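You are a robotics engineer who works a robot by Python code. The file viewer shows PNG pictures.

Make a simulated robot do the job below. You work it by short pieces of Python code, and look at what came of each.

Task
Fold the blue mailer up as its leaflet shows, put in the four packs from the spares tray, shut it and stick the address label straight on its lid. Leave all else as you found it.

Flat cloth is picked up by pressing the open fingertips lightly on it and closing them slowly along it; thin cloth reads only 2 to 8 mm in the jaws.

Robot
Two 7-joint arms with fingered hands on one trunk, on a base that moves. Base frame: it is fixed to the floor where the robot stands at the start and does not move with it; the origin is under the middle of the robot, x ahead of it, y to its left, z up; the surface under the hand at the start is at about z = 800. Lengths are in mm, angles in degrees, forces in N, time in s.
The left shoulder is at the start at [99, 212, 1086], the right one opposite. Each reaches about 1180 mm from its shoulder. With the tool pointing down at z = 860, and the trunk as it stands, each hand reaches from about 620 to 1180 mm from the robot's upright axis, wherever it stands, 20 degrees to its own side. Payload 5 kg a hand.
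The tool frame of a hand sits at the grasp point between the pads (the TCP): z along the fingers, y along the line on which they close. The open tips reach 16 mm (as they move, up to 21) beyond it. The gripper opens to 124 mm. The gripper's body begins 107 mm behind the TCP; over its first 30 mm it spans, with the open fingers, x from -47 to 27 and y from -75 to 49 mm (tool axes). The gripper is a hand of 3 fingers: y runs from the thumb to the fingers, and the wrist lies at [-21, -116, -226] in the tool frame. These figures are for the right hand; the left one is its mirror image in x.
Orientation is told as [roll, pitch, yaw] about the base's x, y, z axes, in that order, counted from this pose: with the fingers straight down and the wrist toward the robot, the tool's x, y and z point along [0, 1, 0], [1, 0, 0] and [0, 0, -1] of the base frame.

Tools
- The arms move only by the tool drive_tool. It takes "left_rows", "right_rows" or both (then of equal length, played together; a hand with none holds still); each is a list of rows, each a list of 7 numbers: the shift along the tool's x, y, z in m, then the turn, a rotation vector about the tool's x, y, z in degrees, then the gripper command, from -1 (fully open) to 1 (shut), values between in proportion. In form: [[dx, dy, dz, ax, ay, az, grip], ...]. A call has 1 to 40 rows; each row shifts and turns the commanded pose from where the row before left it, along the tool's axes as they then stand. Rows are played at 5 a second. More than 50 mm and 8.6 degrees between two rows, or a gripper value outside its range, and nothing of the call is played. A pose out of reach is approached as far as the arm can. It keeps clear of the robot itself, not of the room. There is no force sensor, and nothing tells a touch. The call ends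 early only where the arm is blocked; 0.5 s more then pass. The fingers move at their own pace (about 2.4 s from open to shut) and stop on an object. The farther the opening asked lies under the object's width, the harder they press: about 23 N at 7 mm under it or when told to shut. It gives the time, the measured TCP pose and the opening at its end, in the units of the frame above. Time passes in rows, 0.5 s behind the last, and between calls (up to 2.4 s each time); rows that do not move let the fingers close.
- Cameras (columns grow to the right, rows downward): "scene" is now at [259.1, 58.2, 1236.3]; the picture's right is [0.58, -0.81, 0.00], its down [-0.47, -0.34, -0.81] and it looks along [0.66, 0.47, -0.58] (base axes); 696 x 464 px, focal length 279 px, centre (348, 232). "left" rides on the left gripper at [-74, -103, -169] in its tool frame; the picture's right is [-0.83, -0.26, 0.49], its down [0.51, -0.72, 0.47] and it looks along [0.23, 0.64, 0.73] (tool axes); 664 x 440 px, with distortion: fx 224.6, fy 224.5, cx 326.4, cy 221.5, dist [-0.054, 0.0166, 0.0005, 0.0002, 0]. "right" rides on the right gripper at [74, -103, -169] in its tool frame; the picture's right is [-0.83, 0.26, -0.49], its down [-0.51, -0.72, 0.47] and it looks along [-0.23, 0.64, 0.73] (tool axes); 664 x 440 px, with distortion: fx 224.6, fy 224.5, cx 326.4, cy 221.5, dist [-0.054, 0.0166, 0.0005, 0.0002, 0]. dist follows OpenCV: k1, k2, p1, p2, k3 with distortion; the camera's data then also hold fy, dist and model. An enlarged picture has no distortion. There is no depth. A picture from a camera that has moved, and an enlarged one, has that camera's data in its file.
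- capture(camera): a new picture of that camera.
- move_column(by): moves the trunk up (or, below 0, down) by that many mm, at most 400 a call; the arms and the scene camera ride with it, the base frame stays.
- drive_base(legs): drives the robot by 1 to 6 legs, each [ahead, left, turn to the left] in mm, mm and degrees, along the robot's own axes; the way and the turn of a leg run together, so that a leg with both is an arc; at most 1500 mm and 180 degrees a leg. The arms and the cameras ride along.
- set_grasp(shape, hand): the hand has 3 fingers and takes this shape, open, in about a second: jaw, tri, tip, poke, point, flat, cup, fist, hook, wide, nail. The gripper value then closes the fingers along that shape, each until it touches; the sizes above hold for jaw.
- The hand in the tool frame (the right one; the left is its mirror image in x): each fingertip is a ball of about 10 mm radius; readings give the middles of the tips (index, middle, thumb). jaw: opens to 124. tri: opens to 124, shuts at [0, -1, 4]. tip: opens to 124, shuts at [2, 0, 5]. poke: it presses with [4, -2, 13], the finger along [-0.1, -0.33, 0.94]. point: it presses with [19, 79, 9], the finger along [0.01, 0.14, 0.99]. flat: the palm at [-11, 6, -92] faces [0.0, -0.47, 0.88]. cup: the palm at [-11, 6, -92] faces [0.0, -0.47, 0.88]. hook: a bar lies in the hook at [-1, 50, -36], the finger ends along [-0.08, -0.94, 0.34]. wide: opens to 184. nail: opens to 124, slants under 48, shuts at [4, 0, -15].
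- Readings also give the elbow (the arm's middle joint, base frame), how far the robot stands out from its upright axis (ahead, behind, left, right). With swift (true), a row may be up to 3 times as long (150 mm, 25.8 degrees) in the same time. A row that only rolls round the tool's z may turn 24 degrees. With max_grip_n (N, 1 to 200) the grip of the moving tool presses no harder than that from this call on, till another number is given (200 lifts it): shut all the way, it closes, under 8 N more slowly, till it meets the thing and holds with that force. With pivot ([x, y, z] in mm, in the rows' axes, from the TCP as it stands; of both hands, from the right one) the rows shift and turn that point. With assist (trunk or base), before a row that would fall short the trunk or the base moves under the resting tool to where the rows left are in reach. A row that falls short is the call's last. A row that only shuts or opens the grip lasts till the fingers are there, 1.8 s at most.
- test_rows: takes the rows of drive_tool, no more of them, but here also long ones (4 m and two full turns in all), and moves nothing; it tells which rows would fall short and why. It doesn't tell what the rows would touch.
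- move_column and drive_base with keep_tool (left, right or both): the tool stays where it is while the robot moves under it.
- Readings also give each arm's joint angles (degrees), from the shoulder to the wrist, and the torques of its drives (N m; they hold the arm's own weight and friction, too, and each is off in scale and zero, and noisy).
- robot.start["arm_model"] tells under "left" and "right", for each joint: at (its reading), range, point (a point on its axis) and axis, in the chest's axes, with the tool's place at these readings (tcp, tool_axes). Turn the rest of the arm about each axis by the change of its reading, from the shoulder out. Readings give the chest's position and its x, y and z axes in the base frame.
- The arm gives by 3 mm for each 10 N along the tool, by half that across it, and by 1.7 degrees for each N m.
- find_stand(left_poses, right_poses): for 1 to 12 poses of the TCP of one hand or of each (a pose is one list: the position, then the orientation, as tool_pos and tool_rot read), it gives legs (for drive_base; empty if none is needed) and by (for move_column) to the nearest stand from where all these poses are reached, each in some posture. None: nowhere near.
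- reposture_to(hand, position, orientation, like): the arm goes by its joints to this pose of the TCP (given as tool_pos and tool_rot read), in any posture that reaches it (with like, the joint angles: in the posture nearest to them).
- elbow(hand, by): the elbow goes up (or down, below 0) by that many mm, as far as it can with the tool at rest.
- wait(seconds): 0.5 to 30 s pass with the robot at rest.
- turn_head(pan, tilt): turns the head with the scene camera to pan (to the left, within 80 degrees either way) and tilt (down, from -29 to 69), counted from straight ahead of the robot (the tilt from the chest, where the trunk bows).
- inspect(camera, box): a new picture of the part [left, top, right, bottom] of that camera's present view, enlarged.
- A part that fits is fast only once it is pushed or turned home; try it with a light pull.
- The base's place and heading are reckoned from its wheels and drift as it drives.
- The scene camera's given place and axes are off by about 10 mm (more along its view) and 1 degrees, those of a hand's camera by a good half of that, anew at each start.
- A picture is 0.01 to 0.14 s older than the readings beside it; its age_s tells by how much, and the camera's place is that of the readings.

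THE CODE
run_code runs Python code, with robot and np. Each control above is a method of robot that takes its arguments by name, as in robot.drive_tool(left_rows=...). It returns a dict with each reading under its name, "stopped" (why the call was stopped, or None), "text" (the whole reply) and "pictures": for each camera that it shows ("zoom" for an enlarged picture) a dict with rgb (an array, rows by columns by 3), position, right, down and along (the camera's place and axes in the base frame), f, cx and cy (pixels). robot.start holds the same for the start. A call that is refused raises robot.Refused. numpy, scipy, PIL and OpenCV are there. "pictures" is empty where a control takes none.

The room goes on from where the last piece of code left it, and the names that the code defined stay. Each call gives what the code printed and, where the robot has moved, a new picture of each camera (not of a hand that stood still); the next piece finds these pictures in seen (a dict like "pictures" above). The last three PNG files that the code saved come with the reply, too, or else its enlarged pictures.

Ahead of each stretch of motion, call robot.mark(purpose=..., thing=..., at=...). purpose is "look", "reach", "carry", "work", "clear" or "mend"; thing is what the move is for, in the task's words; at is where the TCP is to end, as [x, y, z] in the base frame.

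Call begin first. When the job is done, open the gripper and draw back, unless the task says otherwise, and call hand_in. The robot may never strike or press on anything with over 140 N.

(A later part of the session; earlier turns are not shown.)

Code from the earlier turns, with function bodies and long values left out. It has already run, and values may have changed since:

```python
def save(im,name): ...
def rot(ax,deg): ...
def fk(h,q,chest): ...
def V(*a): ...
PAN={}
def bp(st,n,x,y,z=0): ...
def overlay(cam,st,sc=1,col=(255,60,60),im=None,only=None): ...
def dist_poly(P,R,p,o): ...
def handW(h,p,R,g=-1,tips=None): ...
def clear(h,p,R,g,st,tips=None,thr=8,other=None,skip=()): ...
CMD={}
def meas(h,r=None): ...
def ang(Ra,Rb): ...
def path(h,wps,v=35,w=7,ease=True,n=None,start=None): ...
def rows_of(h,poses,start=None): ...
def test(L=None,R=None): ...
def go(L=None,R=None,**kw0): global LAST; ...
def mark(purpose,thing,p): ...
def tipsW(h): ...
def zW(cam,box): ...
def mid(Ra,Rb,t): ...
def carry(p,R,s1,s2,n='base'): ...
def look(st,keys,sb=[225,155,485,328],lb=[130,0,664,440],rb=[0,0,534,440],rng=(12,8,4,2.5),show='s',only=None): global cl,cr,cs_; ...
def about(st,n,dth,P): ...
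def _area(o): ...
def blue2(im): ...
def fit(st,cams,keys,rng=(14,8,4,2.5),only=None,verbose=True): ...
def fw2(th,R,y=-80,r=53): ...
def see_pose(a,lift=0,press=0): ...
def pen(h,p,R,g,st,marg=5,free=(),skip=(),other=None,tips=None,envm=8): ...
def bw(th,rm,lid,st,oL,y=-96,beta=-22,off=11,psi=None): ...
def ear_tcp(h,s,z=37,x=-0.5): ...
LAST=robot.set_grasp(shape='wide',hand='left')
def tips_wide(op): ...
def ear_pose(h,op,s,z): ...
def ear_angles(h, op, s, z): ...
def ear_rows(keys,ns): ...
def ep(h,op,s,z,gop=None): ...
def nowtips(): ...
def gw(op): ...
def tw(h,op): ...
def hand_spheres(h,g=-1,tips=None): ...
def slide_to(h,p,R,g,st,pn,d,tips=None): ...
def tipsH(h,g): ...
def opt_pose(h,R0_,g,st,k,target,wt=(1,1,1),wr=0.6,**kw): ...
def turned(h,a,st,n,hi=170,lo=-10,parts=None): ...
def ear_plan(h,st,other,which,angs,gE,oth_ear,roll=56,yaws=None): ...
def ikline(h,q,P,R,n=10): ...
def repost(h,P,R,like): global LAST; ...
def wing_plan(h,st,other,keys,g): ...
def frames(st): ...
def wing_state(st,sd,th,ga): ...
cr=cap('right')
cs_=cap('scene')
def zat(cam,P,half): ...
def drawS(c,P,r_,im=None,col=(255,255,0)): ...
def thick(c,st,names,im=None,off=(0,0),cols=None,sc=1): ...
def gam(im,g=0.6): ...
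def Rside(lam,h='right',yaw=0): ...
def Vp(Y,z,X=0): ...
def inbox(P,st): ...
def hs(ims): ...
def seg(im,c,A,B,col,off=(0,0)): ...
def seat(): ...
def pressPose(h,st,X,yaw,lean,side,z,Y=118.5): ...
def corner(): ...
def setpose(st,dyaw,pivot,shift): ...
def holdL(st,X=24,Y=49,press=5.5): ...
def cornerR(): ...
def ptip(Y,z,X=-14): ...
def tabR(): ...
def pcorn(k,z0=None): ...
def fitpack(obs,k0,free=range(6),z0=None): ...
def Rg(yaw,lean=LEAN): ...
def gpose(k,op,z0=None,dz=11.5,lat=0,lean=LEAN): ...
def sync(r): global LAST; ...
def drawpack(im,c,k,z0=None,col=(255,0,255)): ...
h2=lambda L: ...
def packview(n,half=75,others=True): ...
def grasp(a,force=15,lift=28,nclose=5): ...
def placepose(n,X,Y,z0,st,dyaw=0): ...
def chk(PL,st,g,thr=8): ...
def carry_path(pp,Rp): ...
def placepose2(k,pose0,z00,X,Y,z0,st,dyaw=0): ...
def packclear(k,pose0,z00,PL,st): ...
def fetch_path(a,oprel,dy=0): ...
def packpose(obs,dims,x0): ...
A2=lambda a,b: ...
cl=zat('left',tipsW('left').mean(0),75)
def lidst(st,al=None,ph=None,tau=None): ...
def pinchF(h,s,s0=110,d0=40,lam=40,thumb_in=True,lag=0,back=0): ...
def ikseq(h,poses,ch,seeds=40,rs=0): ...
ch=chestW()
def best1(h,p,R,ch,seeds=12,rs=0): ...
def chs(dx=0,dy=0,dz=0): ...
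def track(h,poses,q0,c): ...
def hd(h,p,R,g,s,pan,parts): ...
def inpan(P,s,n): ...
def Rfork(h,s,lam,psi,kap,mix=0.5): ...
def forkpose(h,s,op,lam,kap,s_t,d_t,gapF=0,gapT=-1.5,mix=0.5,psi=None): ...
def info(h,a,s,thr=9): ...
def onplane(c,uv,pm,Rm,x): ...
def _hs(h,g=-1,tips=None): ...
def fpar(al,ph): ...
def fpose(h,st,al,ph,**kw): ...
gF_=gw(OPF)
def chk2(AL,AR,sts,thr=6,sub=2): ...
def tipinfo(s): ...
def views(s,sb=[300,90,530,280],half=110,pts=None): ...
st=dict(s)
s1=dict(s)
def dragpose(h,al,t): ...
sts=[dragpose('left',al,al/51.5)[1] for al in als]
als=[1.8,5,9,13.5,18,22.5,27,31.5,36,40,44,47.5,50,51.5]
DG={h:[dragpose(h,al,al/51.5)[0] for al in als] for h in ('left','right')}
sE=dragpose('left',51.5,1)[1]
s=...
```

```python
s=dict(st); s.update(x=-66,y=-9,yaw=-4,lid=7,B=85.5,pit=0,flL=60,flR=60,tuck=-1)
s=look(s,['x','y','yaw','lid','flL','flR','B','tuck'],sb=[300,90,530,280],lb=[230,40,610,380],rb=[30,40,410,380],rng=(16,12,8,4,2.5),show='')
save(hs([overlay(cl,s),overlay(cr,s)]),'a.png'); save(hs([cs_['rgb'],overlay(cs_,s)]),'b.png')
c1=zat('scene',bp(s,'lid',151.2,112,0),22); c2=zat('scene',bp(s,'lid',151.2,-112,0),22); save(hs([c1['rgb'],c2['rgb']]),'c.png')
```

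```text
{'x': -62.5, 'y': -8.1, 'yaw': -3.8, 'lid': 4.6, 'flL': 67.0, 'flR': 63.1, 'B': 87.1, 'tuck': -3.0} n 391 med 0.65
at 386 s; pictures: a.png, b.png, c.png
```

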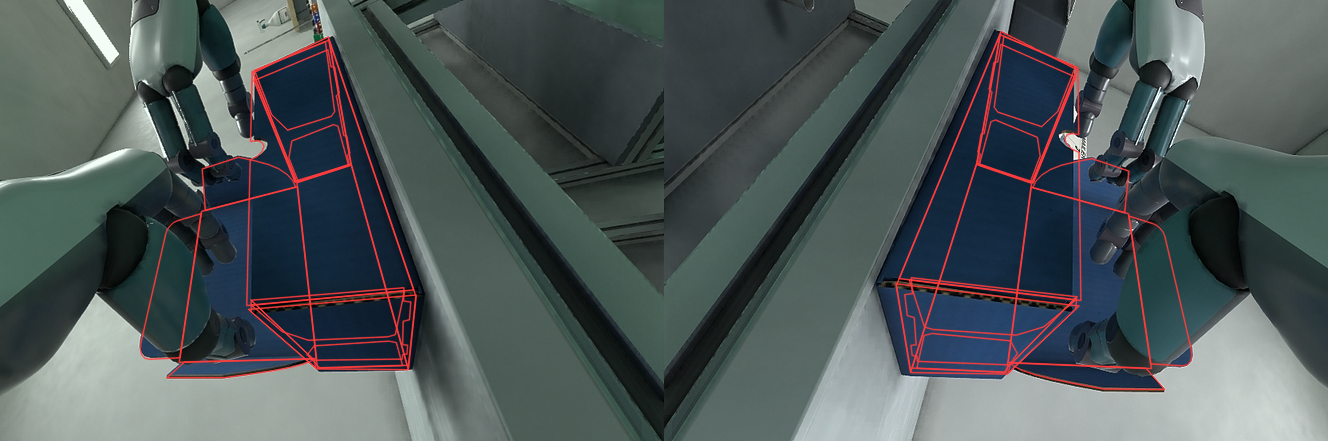

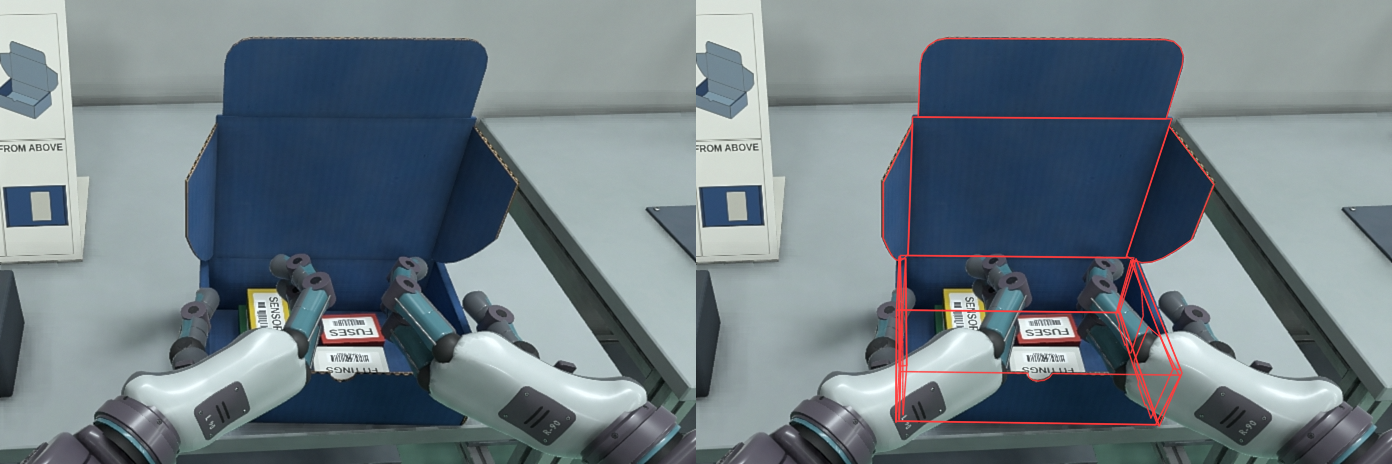

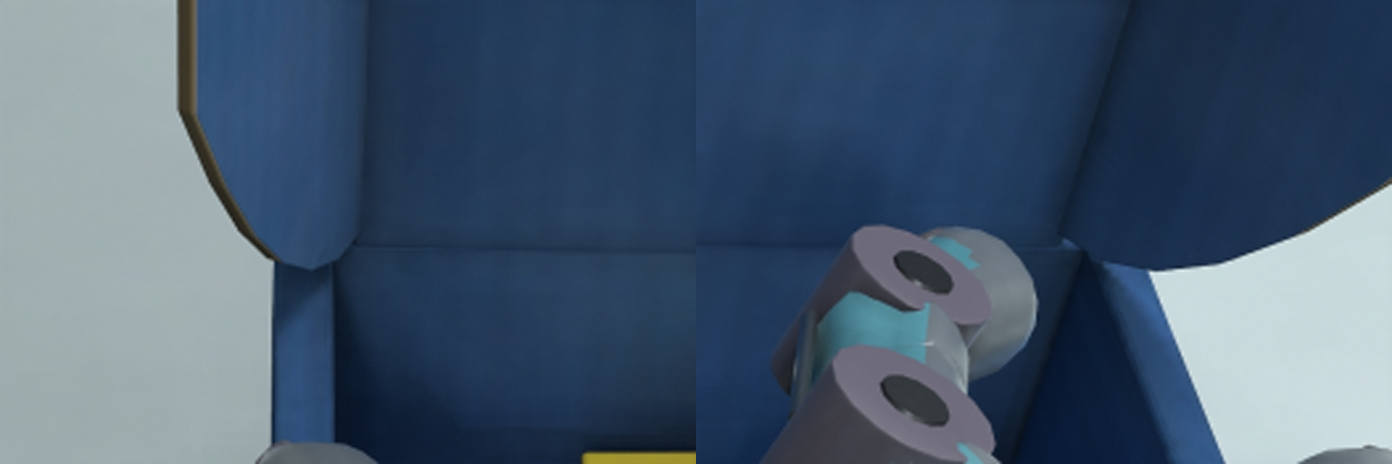

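```python
st=dict(s); al0=st['lid']+st['B']-90
LAM={'left':35,'right':28}
def pin(h,s,back=0,g=1.0,lag=0,s0=108,d0=42,lam=None):
    p,R=pinchF(h,s,s0,d0,lam or LAM[h],thumb_in=False,lag=lag,back=back); return (p,R,g)
SEQ=[(al0,None),(al0,80),(al0,97),(15,97),(30,97),(42,97),(51,97)]
for h in ('left','right'):
    P=[pin(h,lidst(st,a,f),lag=0 if f is None else 3) for a,f in SEQ]
    Q,E=track(h,[(a[0],a[1]) for a in P],[82.6,22.2,-39.8,107,52,-73,-25] if h=='left' else [131.7,64.1,-104.3,108.4,-80.1,30.2,139.7],ch)
    print(h,E.round(1)); 
    for (a,f),q,pp_ in zip(SEQ,Q,P): print('  ',round(a),f,pp_[0].round(),q.round(),clear(h,*pp_,lidst(st,a,f),thr=14,skip=('flL','flR')))
Q,E=track('right',[(a[0],a[1]) for a in P],[92,60,-54,108,86,-50,-39],ch); print(Q.round())
```

```text
left 0.0
   2 None [-17. 119. 986.] [ 83.  26. -36. 101.  78. -80. -74.] []
   2 80 [-21. 109. 985.] [ 81.  24. -37. 108.  62. -78. -56.] []
   2 97 [-22.  96. 985.] [ 80.  20. -38. 112.  44. -82. -37.] []
   15 97 [-46.  98. 971.] [ 73.  24. -40. 121.  32. -73. -38.] []
   30 97 [-68.  99. 949.] [ 63.  26. -42. 127.  15. -59. -40.] []
   42 97 [-81. 100. 928.] [ 53.  26. -42. 127.  -0. -45. -42.] []
   51 97 [-88. 100. 910.] [ 46.  25. -41. 125. -11. -33. -43.] []
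right 0.0
   2 None [ -33. -143.  986.] [123.  61. -91.  93. -51.  63.  77.] []
   2 80 [ -36. -130.  986.] [126.  65. -95. 103. -66.  48. 104.] []
   2 97 [ -36. -117.  986.] [128.  65. -97. 110. -88.  42. 137.] []
   15 97 [ -60. -115.  972.] [ 113.   71.  -85.  120. -111.   34.  146.] []
   30 97 [ -82. -114.  950.] [  64.   69.  -40.  128. -136.   33.  146.] []
   42 97 [ -95. -113.  928.] [  35.   50.  -11.  130. -138.   34.  121.] []
   51 97 [-102. -112.  911.] [  27.   41.   -6.  129. -135.   26.  103.] []
[[ 93.  55. -48.  93. 110. -79. -94.]
 [ 90.  59. -48. 103.  97. -66. -70.]
 [ 90.  59. -49. 110.  81. -61. -45.]
 [ 81.  65. -48. 120.  68. -47. -42.]
 [ 65.  69. -41. 128.  44. -33. -33.]
 [ 45.  65. -27. 130.  22. -25. -30.]
 [ 33.  57. -19. 129.  11. -17. -34.]]
at 386 s; pictures: none, as the robot has not moved
```

```python
gO=gw(44)
PN={h:pin(h,st,g=gO) for h in ('left','right')}; PP={h:pin(h,st,back=38,g=gO) for h in PN}
A={}
for h in PN:
    p,R=CMD[h]; sg=1 if h=='left' else -1; pp_=PP[h][0]
    A[h]=path(h,[(p+V(6,sg*14,32),mid(R,PN[h][1],0.3),gF_),(pp_+V(-20,sg*1,-8),mid(R,PN[h][1],0.82),gO),(pin(h,st,back=22)[0],PN[h][1],gO),PN[h]],n=13)
    print(h,ang(R,PN[h][1]))
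chk2(A['left'],A['right'],st,thr=9); test(L=A['left'],R=A['right'])
```

```text
left 60.274769449316395
right 67.63061858849636
right hand would fall short: row 6, 7, 8, 9, 10, 11, 12 (row 6: joint 3, 7 at its end (1 is at the shoulder); short by 5.0 mm and 2.0 degrees; another posture of the arm reaches the last pose; with assist the robot looks for a place from which the rows are in reach)
left fingertips at the last pose, as now bent (base frame): [[659.0, 240.0, 976.0], [678.0, 236.0, 990.0], [682.0, 308.0, 982.0]]
right fingertips at the last pose, as now bent (base frame): [[691.0, 38.0, 976.0], [708.0, 51.0, 989.0], [737.0, -15.0, 983.0]]
at 386 s; pictures: scene
```

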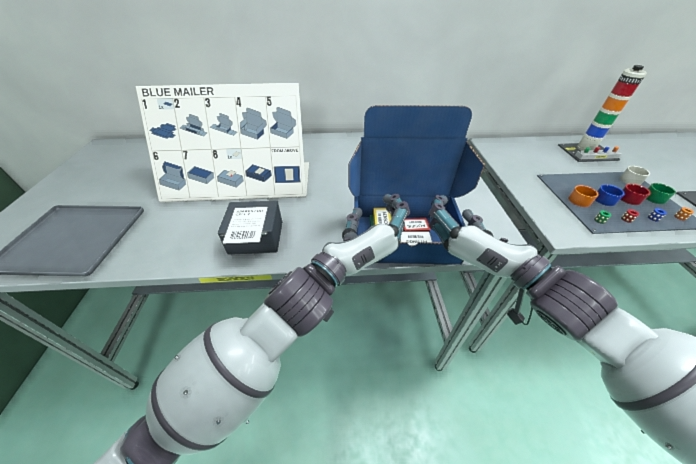

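```python
def t1(h,PL):
    t=robot.test_rows(**{h+'_rows':rows_of(h,PL[:40])})['text']; return t.split('\n')[0][:230]
h='right'; p,R=CMD[h]; pp_=PP[h][0]
fw=[pin(h,lidst(st,a,f),lag=3) for a,f in SEQ[1:]]
for nm,R1,R2 in [('a',pin(h,lidst(st,45,97))[1],pin(h,lidst(st,20,80))[1]),('b',pin(h,lidst(st,45,80))[1],pin(h,lidst(st,20,66))[1]),('c',pin(h,lidst(st,35,100))[1],pin(h,lidst(st,8,90))[1])]:
    A_=path(h,[(p+V(2,-14,32),R1,gF_),(pp_+V(-25,0,-10),R2,gO),(pin(h,st,back=30)[0],PN[h][1],gO),PN[h]],n=16)
    print(nm,t1(h,A_+fw))
# joint-space line to the other wrist branch
q0=np.array(LAST['right_joint angles'])
for dp,t in ((V(-30,-20,60),0.0),(V(-30,-20,60),0.3),(V(-20,-25,70),0.6)):
    Rg_=mid(R,PN[h][1],t); Q,E=track(h,[(p+dp,Rg_)],q0+np.r_[0,0,0,0,180,0,-180]*1.0-np.r_[0,0,0,0,0,10,0],ch); q1=Q[0]
    dev=[fk(h,q0+(q1-q0)*u_,ch)[0]-(p+dp*u_) for u_ in np.linspace(0,1,9)]; print(t,q1.round(),np.round(dev)[1:-1].tolist())
```

```text
a every row is in reach
b every row is in reach
c every row is in reach
0.0 [ 25.  58.  -9. 130.  18.  -1. -35.] [[1.0, -2.0, 4.0], [2.0, -5.0, 5.0], [3.0, -6.0, 5.0], [3.0, -7.0, 4.0], [3.0, -7.0, 3.0], [2.0, -6.0, 2.0], [1.0, -3.0, 1.0]]
0.3 [ 80.  83. -66. 129.  24.   1. -18.] [[7.0, 27.0, 12.0], [11.0, 45.0, 16.0], [12.0, 55.0, 16.0], [11.0, 58.0, 13.0], [10.0, 52.0, 9.0], [7.0, 41.0, 5.0], [4.0, 23.0, 2.0]]
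0.6 [ 52.  60. -12. 122.  95. -54. -88.] [[14.0, -8.0, 55.0], [36.0, -46.0, 100.0], [61.0, -99.0, 116.0], [83.0, -144.0, 95.0], [92.0, -158.0, 50.0], [82.0, -134.0, 4.0], [51.0, -75.0, -19.0]]
at 386 s; pictures: scene
```

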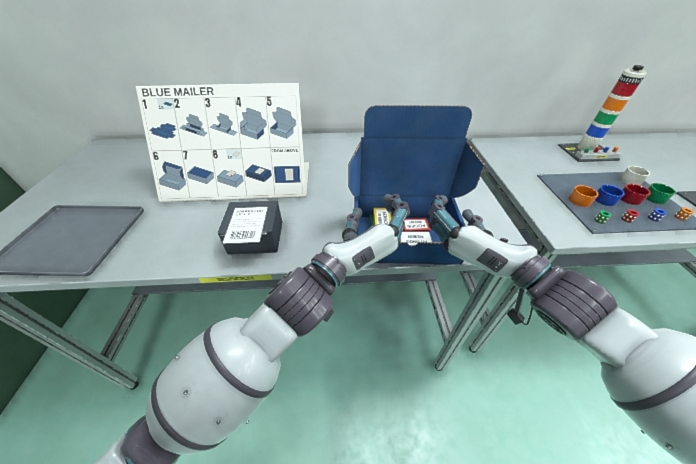

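```python
h='right'; p,R=CMD[h]
A['right']=path(h,[(p+V(2,-14,32),pin(h,lidst(st,45,80))[1],gF_),(PP[h][0]+V(-25,0,-10),pin(h,lidst(st,20,66))[1],gO),(pin(h,st,back=30)[0],PN[h][1],gO),PN[h]],n=16)
h='left'; p,R=CMD[h]
A['left']=path(h,[(p+V(6,14,32),mid(R,PN[h][1],0.3),gF_),(PP[h][0]+V(-20,1,-8),mid(R,PN[h][1],0.82),gO),(pin(h,st,back=22)[0],PN[h][1],gO),PN[h]],n=16)
chk2(A['left'],A['right'],st,thr=9)
mark('mend','lid side flaps of the blue mailer',PN['left'][0])
go(L=A['left'],R=A['right'])
s=look(st,['x','y','yaw','lid','flL','flR','B'],sb=[300,90,530,280],lb=[230,90,610,380],rb=[30,90,410,380],show='')
for h in ('left','right'): print(h,inpan(tipsW(h),s,'flL' if h=='left' else 'flR').round(1).tolist())
save(hs([overlay(cl,s),overlay(cr,s)]),'a.png'); save(hs([cs_['rgb'],overlay(cs_,s)]),'b.png')
```

```text
t 390.1
left W [-18.5 121.3 984.5] err [-1.3  1.9 -1. ] aerr 0.5 open 45.4 tips [[-8.8, 31.8, 5.2], [15.2, 32.1, 3.6], [0.6, -32.5, 3.8]] 
   q [103.5, 39.8, -67.5, 101.4, 95.5, -56.2, -72.6] tq [51.54, 3.55, 21.18, 3.72, 0.52, 1.14, 0.42] elb [-317.  634. 1087.]
right W [ -33.3 -143.3  985.7] err [-0.3 -0.  -0.3] aerr 0.3 open 44.5 tips [[9.3, 31.9, 4.5], [-16.3, 32.4, 4.8], [-0.1, -33.4, 3.9]] 
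   q [90.6, 54.6, -45.6, 93.3, -71.9, 79.7, 86.6] tq [49.68, 11.08, 18.27, 6.36, 0.7, -1.4, -0.11] elb [-465. -443. 1055.]
{'x': -62.0, 'y': -8.6, 'yaw': -3.8, 'lid': 2.9, 'flL': 66.8, 'flR': 64.7, 'B': 88.5} n 658 med 0.77
left [[100.1, 51.5, 30.2], [115.3, 32.8, 30.3], [106.6, 45.2, -34.2]]
right [[102.1, 51.9, 30.7], [113.9, 29.3, 31.7], [107.2, 42.5, -34.4]]
at 390 s; pictures: scene, right, left, a.png, b.png
```

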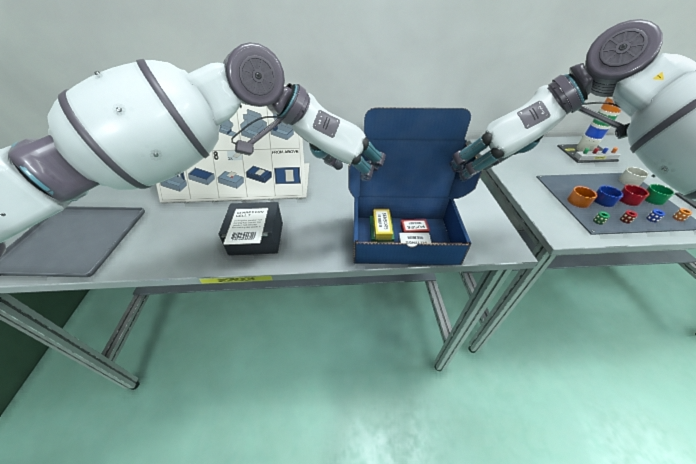

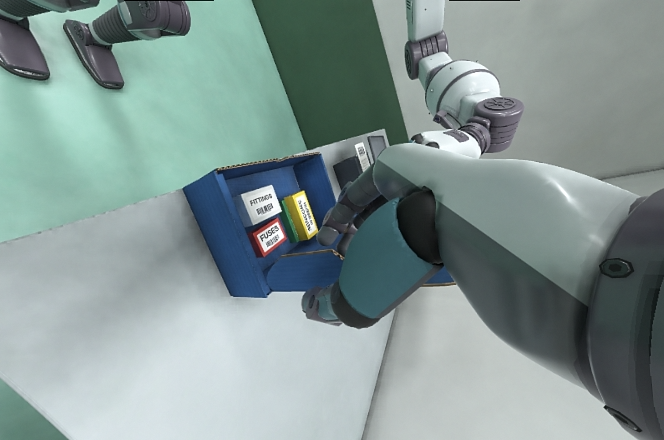

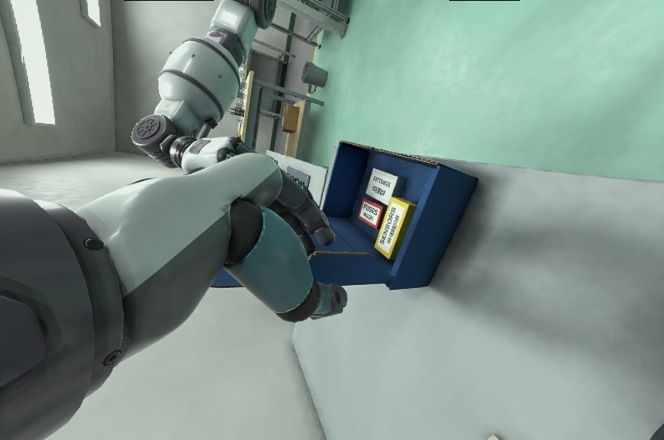

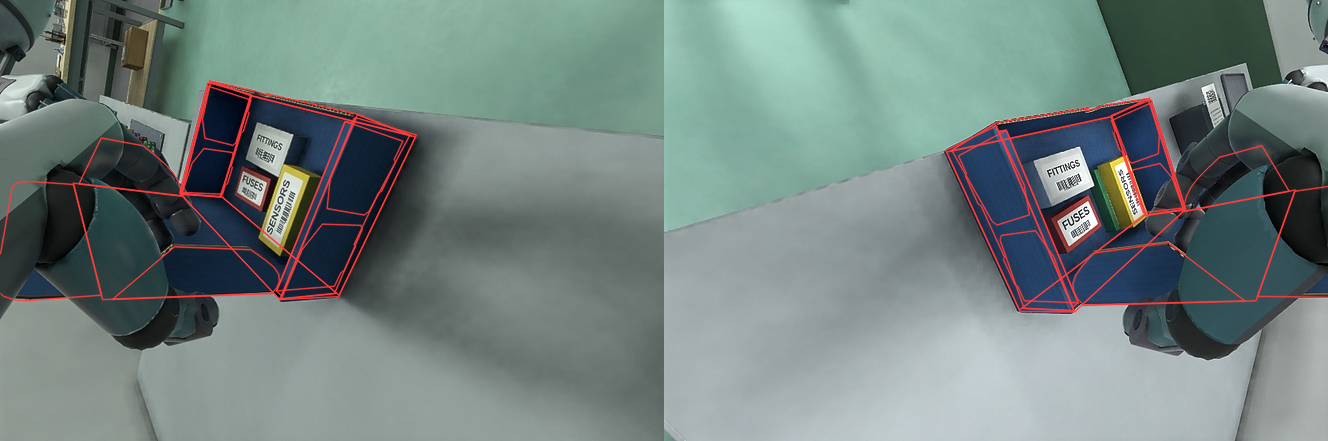

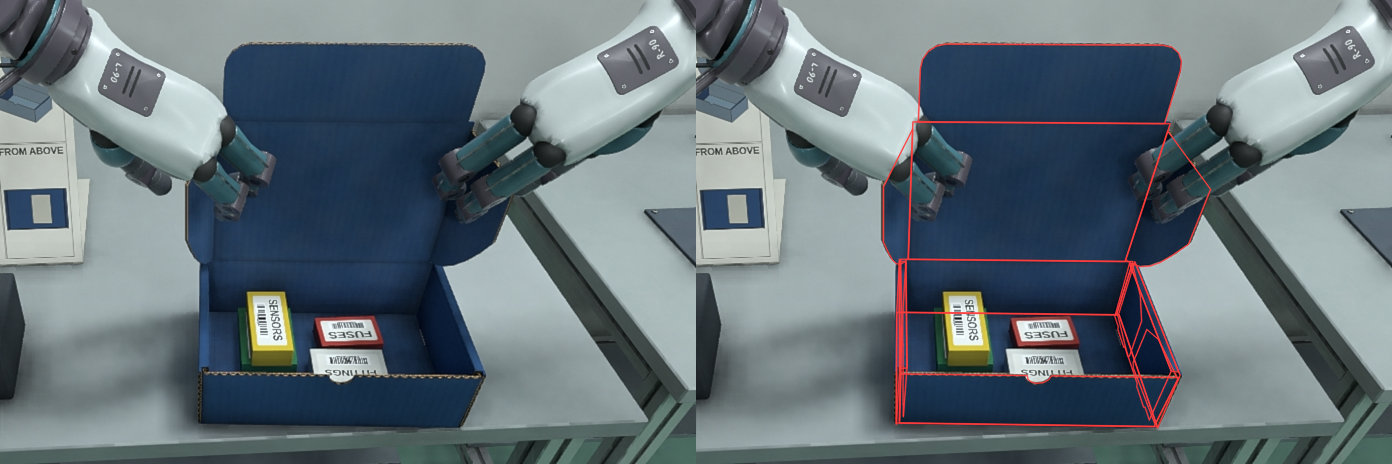

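```python
st=dict(s); al0=st['lid']+st['B']-90
OFF={'left':V(0.8,-1.2,0.6),'right':V(0.2,0,0.2)}
def pinO(h,s,**k): a=pin(h,s,**k); return (a[0]+OFF[h],a[1],a[2])
A={}
for h in ('left','right'):
    f0=st['flL' if h=='left' else 'flR']; a=pinO(h,st)
    A[h]=[(a[0],a[1],gw(20)),a,a,a]+[pinO(h,lidst(st,al0,f0+(97.5-f0)*t),lag=3*t) for t in (0.1,0.3,0.52,0.74,0.92,1.0)]
mark('work','lid side flaps of the blue mailer',A['left'][-1][0])
go(L=A['left'],R=A['right'])
s=look(lidst(st,al0,97),['x','y','yaw','lid','flL','flR','B','pit'],sb=[300,90,530,280],lb=[230,90,610,380],rb=[30,90,410,380],show='')
for h in ('left','right'): print(h,inpan(tipsW(h),s,'flL' if h=='left' else 'flR').round(1).tolist())
save(hs([overlay(cl,s),overlay(cr,s)]),'a.png'); save(hs([cs_['rgb'],overlay(cs_,s)]),'b.png')
```

```text
t 394.8
left W [-22.1  94.1 986.9] err [-0.2  0.2  0.6] aerr 0.2 open 0.0 tips [[-10.4, 4.2, 5.3], [16.2, 7.9, 4.4], [0.4, -11.9, 3.1]] 
   q [106.0, 36.4, -72.6, 111.6, 55.7, -58.5, -16.3] tq [50.54, 2.83, 20.72, 3.49, -0.45, 1.03, 0.41] elb [-299.  604. 1093.]
right W [ -35.8 -115.6  985.6] err [ 0.5  1.1 -0.8] aerr 0.2 open 0.0 tips [[7.4, 6.6, 3.4], [-16.2, 8.2, 4.9], [0.1, -11.2, 3.5]] 
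   q [89.7, 59.0, -49.3, 110.4, -99.9, 61.2, 136.3] tq [47.24, 12.79, 20.9, 4.66, 0.29, -2.73, -0.01] elb [-490. -465. 1064.]
{'x': -64.5, 'y': -9.0, 'yaw': -4.3, 'lid': -0.1, 'flL': 94.3, 'flR': 98.1, 'B': 89.4, 'pit': 0.2} n 787 med 0.69
left [[99.8, 51.9, 7.6], [116.6, 30.9, 8.8], [107.9, 46.4, -9.3]]
right [[102.3, 49.9, 8.6], [113.0, 28.8, 9.4], [105.8, 44.2, -9.4]]
at 395 s; pictures: scene, right, left, a.png, b.png
```

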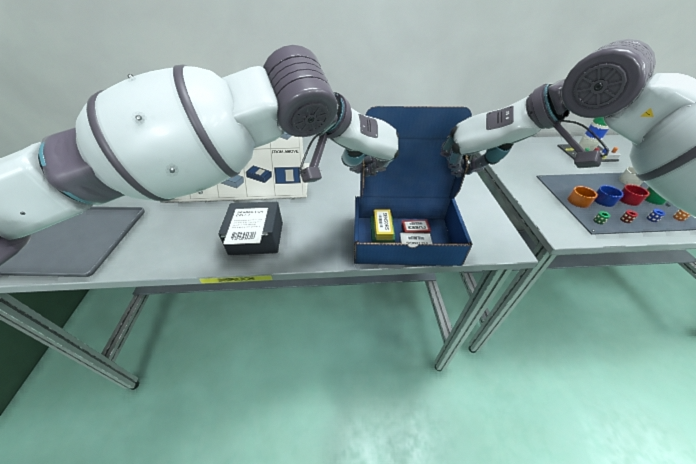

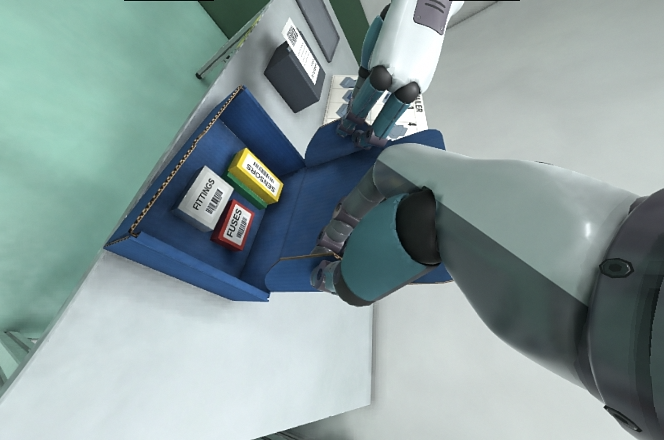

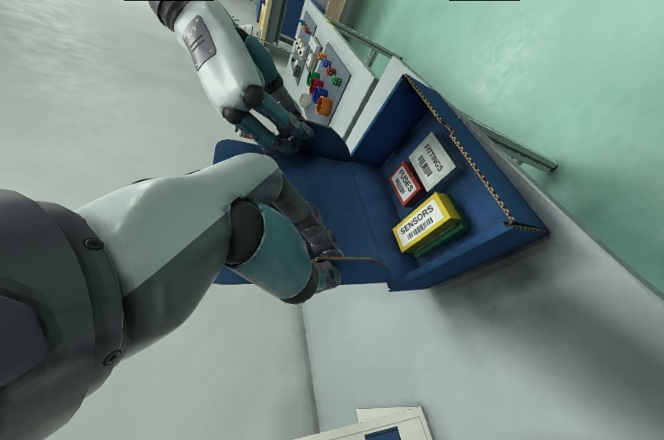

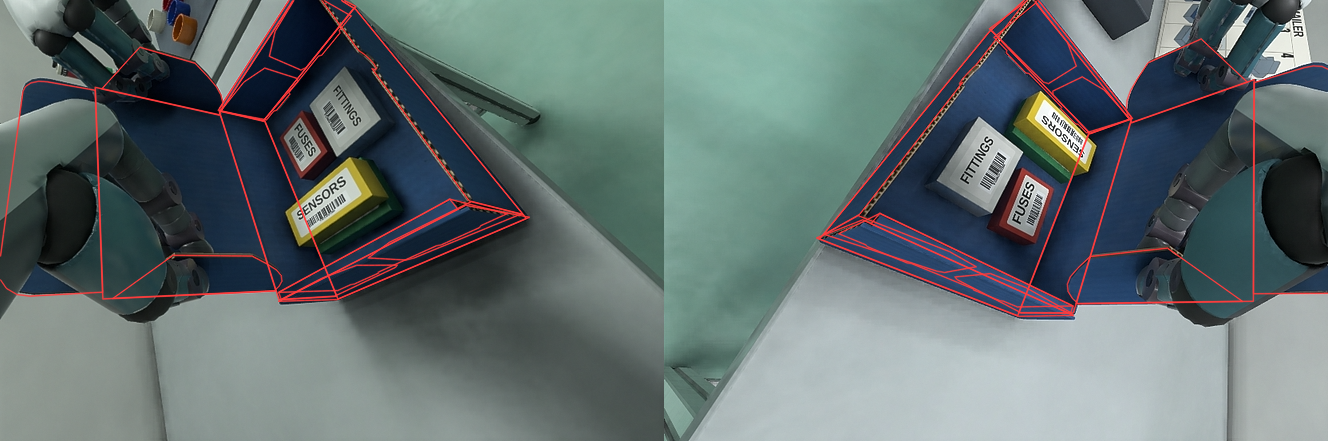

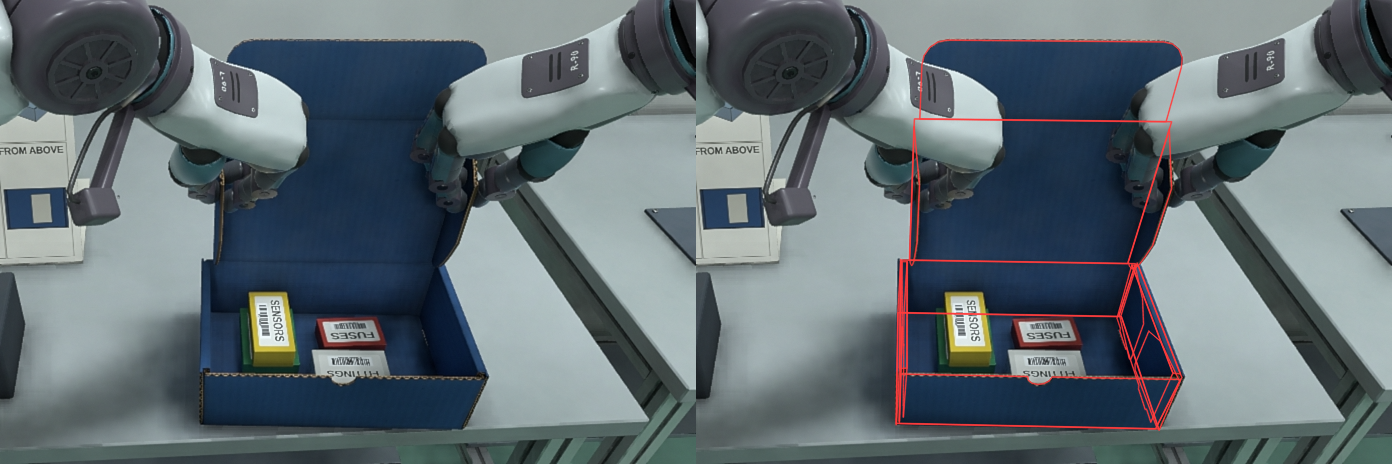

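```python
st=dict(s); s1=dict(s); C1={h:CMD[h] for h in CMD}; a1=s1['lid']+s1['B']-90
def dragpose(h,al,dx=0):
    t=min(1,(al-a1)/12); s2=dict(s1); s2['pit']=s1['pit']*(1-t); s2['lid']=al+90-s2['B']; s2['x']+=dx
    p,R=carry(*C1[h],s1,s2,'lid'); eY=frames(s2)['lid'][0][:,1]
    return (p-eY*(0.8*t if h=='left' else 0)+V(0,0,-0.4*t),R,1.0),s2
als=[1.5,5,9.5,14,18.5,23,27,30]; dxs=[0,0,0,0.5,1,2,3,4]
DG={h:[dragpose(h,al,dx)[0] for al,dx in zip(als,dxs)] for h in ('left','right')}; sE=dragpose('left',30,4)[1]
rest={h:[dragpose(h,al,dx)[0] for al,dx in ((36,7),(42,11),(47,14),(51,16))] for h in DG}
test(L=DG['left']+rest['left'],R=DG['right']+rest['right'])
mark('work','lid of the blue mailer',rest['left'][-1][0])
go(L=DG['left'],R=DG['right'])
s=look(sE,['x','y','yaw','lid','flL','flR','B','pit'],sb=[300,100,530,290],lb=[230,90,610,380],rb=[30,90,410,380],show='')
for h in ('left','right'): print(h,inpan(tipsW(h),s,'flL' if h=='left' else 'flR').round(1).tolist())
save(hs([overlay(cl,s),overlay(cr,s)]),'a.png'); save(hs([cs_['rgb'],overlay(cs_,s)]),'b.png')
```

```text
every row is in reach
left fingertips at the last pose, as now bent (base frame): [[624.0, 236.0, 899.0], [624.0, 236.0, 925.0], [618.0, 252.0, 907.0]]
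right fingertips at the last pose, as now bent (base frame): [[654.0, 40.0, 902.0], [659.0, 38.0, 925.0], [655.0, 22.0, 907.0]]
t 396.7
left W [-68.4  96.4 949.4] err [-0.  -0.5  2. ] aerr 0.3 open 0.0 tips [[-10.4, 4.2, 5.3], [15.7, 6.9, 3.2], [0.4, -11.9, 3.1]] 
   q [88.7, 40.6, -74.2, 127.0, 3.4, -52.8, -4.6] tq [39.13, 5.03, 16.1, 7.0, -0.77, 0.78, 0.46] elb [-361.  638.  990.]
right W [ -83.8 -111.8  950.2] err [-0.8  1.1  1.9] aerr 0.5 open 0.0 tips [[9.8, 6.3, 4.0], [-15.0, 7.7, 5.0], [0.1, -11.3, 2.5]] 
   q [65.6, 70.0, -43.8, 128.4, -142.9, 30.2, 151.8] tq [32.54, 17.41, 15.7, 5.72, -0.28, -2.59, 0.12] elb [-610. -506. 1046.]
{'x': -62.8, 'y': -9.6, 'yaw': -4.1, 'lid': 31.0, 'flL': 95.3, 'flR': 99.3, 'B': 89.4, 'pit': 0.4} n 675 med 0.79
left [[100.0, 48.9, 7.7], [117.5, 29.2, 8.3], [108.0, 43.2, -9.1]]
right [[103.0, 51.0, 8.2], [114.6, 29.0, 9.2], [109.0, 43.6, -9.6]]
at 397 s; pictures: scene, right, left, a.png, b.png
```

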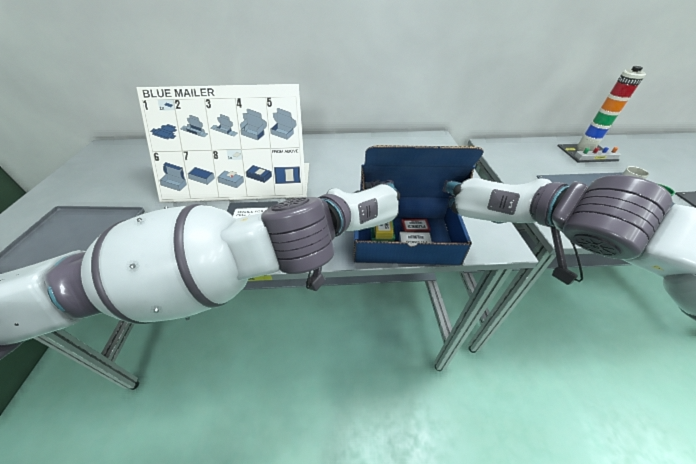

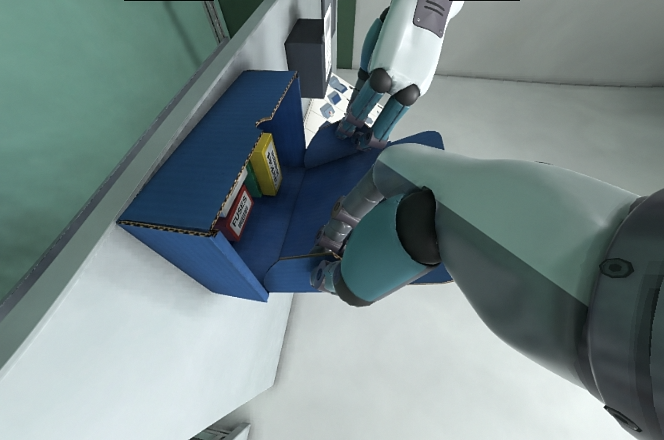

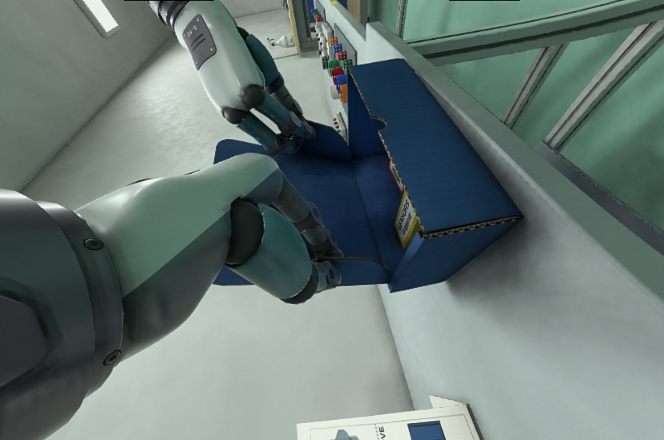

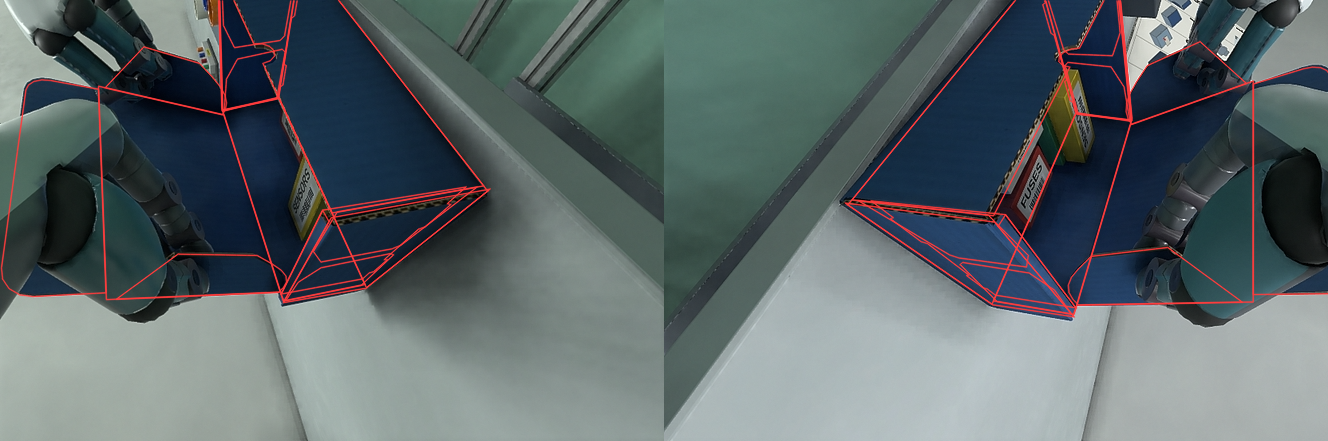

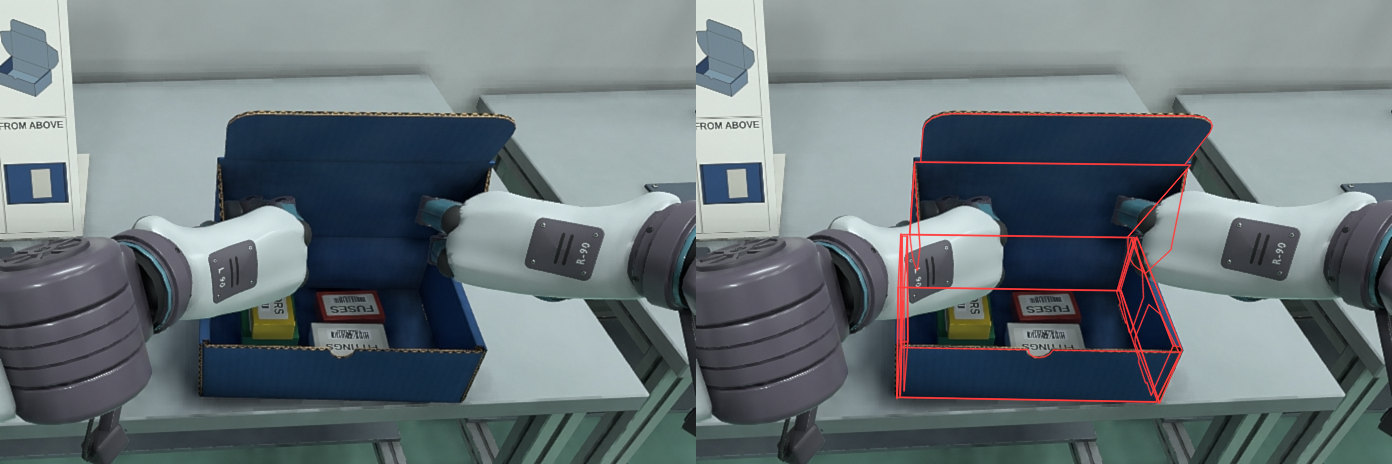

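```python
L_=((32,4.5),(36,6.5),(40.5,9.5),(45,12.5),(49,15),(51,16))
DG={h:[(a[0]+V(0,0,1.1),a[1],1.0) for a in [dragpose(h,al,dx)[0] for al,dx in L_]] for h in ('left','right')}; sE=dragpose('left',51,16)[1]
go(L=DG['left'],R=DG['right'])
s=look(sE,['x','y','yaw','lid','flL','flR','B','F','pit'],sb=[300,110,530,290],lb=[230,40,610,380],rb=[30,40,410,380],show='')
for h in ('left','right'): print(h,inpan(tipsW(h),s,'flL' if h=='left' else 'flR').round(1).tolist())
save(hs([overlay(cl,s),overlay(cr,s)]),'a.png'); save(hs([cs_['rgb'],overlay(cs_,s)]),'b.png')
```

```text
t 398.7
left W [-77.1 100.3 910.3] err [-1.4  2.   0.7] aerr 0.1 open 0.0 tips [[-10.4, 4.2, 5.3], [14.8, 6.9, 4.8], [0.4, -11.9, 3.1]] 
   q [72.2, 39.8, -72.2, 123.2, -37.7, -42.9, 3.5] tq [36.74, 6.46, 16.59, 11.43, -0.94, 0.11, 0.34] elb [-427.  635.  901.]
right W [ -91.1 -111.7  909.6] err [-0.5 -0.3 -1.3] aerr 0.2 open 0.0 tips [[9.3, 6.2, 3.4], [-15.0, 7.7, 5.0], [0.1, -11.3, 2.5]] 
   q [31.9, 52.8, -17.1, 127.1, -164.8, 16.5, 137.1] tq [25.46, 17.62, 13.96, 12.76, -0.45, -1.93, 0.01] elb [-696. -431.  888.]
{'x': -50.1, 'y': -8.7, 'yaw': -4.0, 'lid': 50.5, 'flL': 94.6, 'flR': 100.0, 'B': 89.2, 'F': 89.4, 'pit': -1.5} n 445 med 0.85
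left [[97.2, 50.3, 6.6], [112.8, 30.4, 7.0], [105.3, 44.8, -10.3]]
right [[98.9, 52.3, 4.9], [109.7, 30.4, 6.3], [104.3, 44.8, -12.6]]
at 399 s; pictures: scene, right, left, a.png, b.png
```

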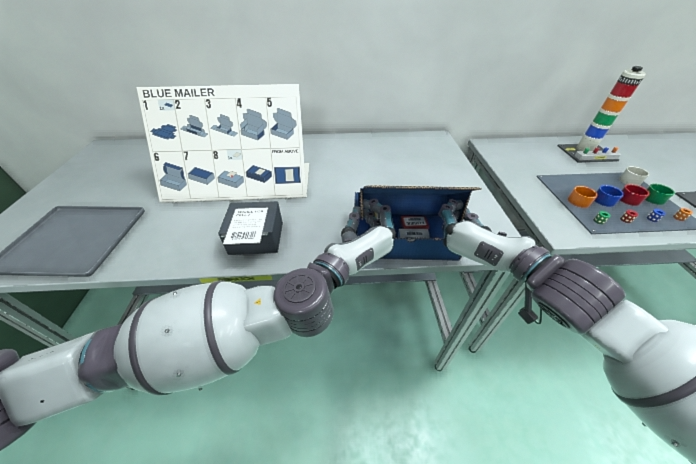

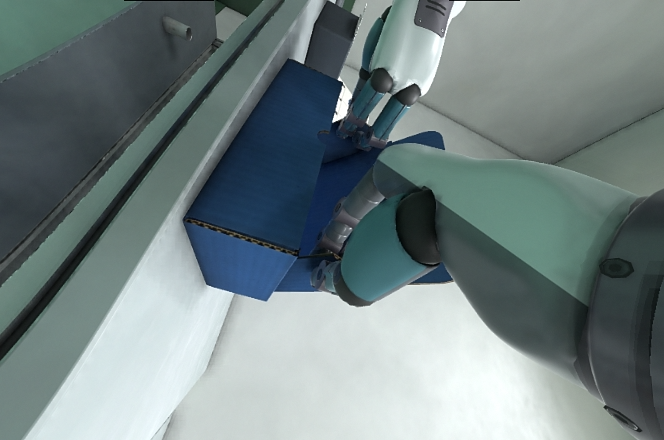

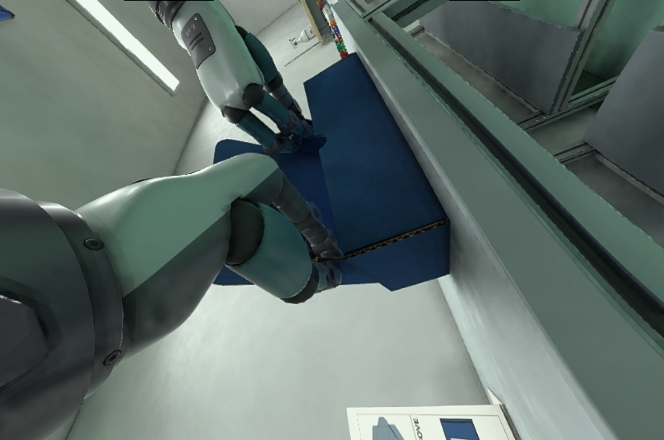

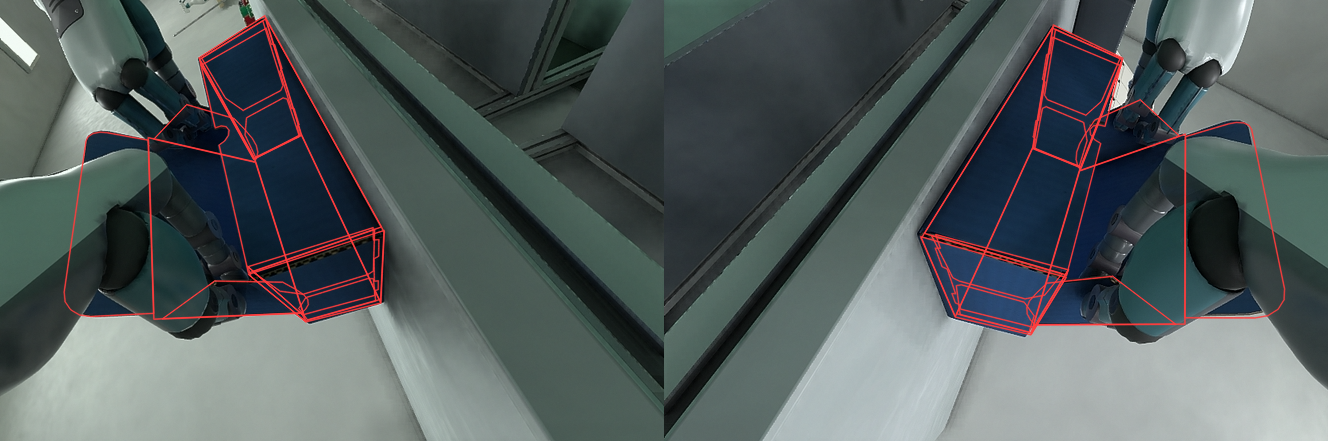

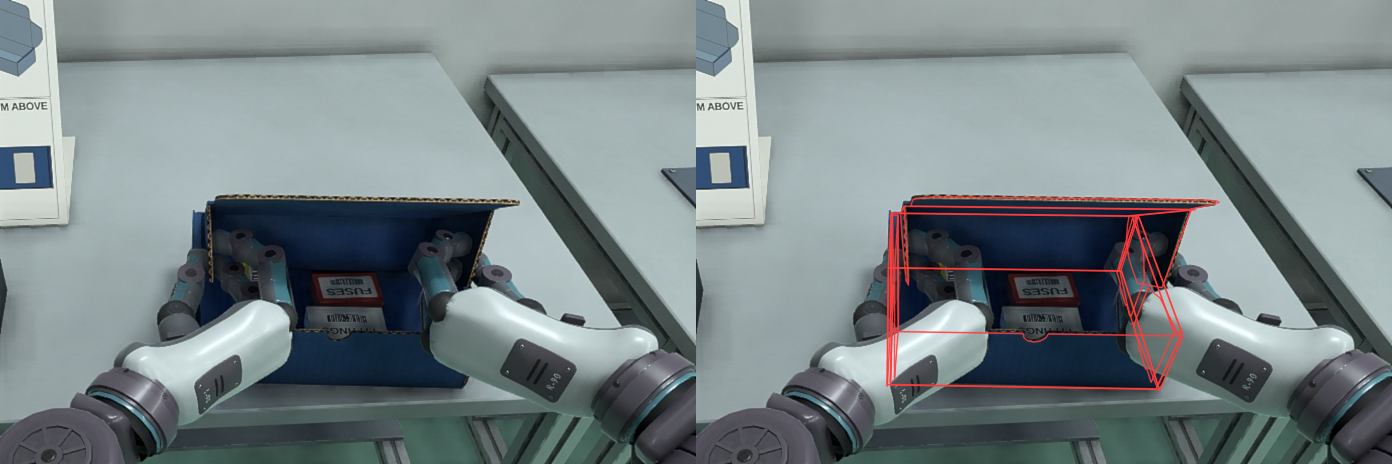

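```python
s=dict(sE); s['x']-=1
s=look(s,['x','y','yaw','lid','flL','flR','B','F','tuck'],sb=[300,110,530,290],lb=[230,40,610,380],rb=[30,40,410,380],show='')
for h in ('left','right'): print(h,inpan(tipsW(h),s,'flL' if h=='left' else 'flR').round(1).tolist())
s2=fit(s,[cs_],['x','y','yaw','lid'])
for h in ('left','right'):
    pm,Rm=meas(h); T=np.array(LAST[h+'_fingertips']); out=[]
    for tau in (30,40,50,55,60,65,70):
        s3=dict(s); s3['tuck']=tau; P,r_,N=handW(h,pm,Rm,1,tips=T); d=dist_poly(P,*frames(s3)['tuck'],PAN['tuck'][3])-r_; out.append((tau,round(d.min(),1),str(N[d.argmin()])))
    print(h,out)
c=zW('scene',[335,170,500,275]); save(hs([c['rgb'],overlay(c,s)]),'b.png')
```

```text
{'x': -50.3, 'y': -7.6, 'yaw': -4.5, 'lid': 53.1, 'flL': 95.2, 'flR': 97.9, 'B': 89.0, 'F': 88.9, 'tuck': -5.6} n 385 med 0.85
left [[101.4, 49.1, 7.5], [116.7, 28.9, 8.1], [109.6, 43.4, -9.3]]
right [[101.8, 49.3, 5.8], [112.2, 27.3, 6.5], [107.0, 42.3, -11.9]]
{'x': -49.5, 'y': -7.7, 'yaw': -4.8, 'lid': 53.2} n 136 med 0.63
left [(30, np.float64(25.8), 'mid'), (40, np.float64(20.2), 'mid'), (50, np.float64(8.7), 'mid'), (55, np.float64(3.1), 'mid'), (60, np.float64(-2.1), 'mid'), (65, np.float64(-5.8), 'mid'), (70, np.float64(-10.9), 'mid')]
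right [(30, np.float64(19.8), 'palm'), (40, np.float64(11.1), 'mid'), (50, np.float64(0.3), 'mid'), (55, np.float64(-3.8), 'mid'), (60, np.float64(-9.5), 'mid'), (65, np.float64(-10.1), 'mid'), (70, np.float64(-11.4), 'mid')]
at 399 s; pictures: b.png
```

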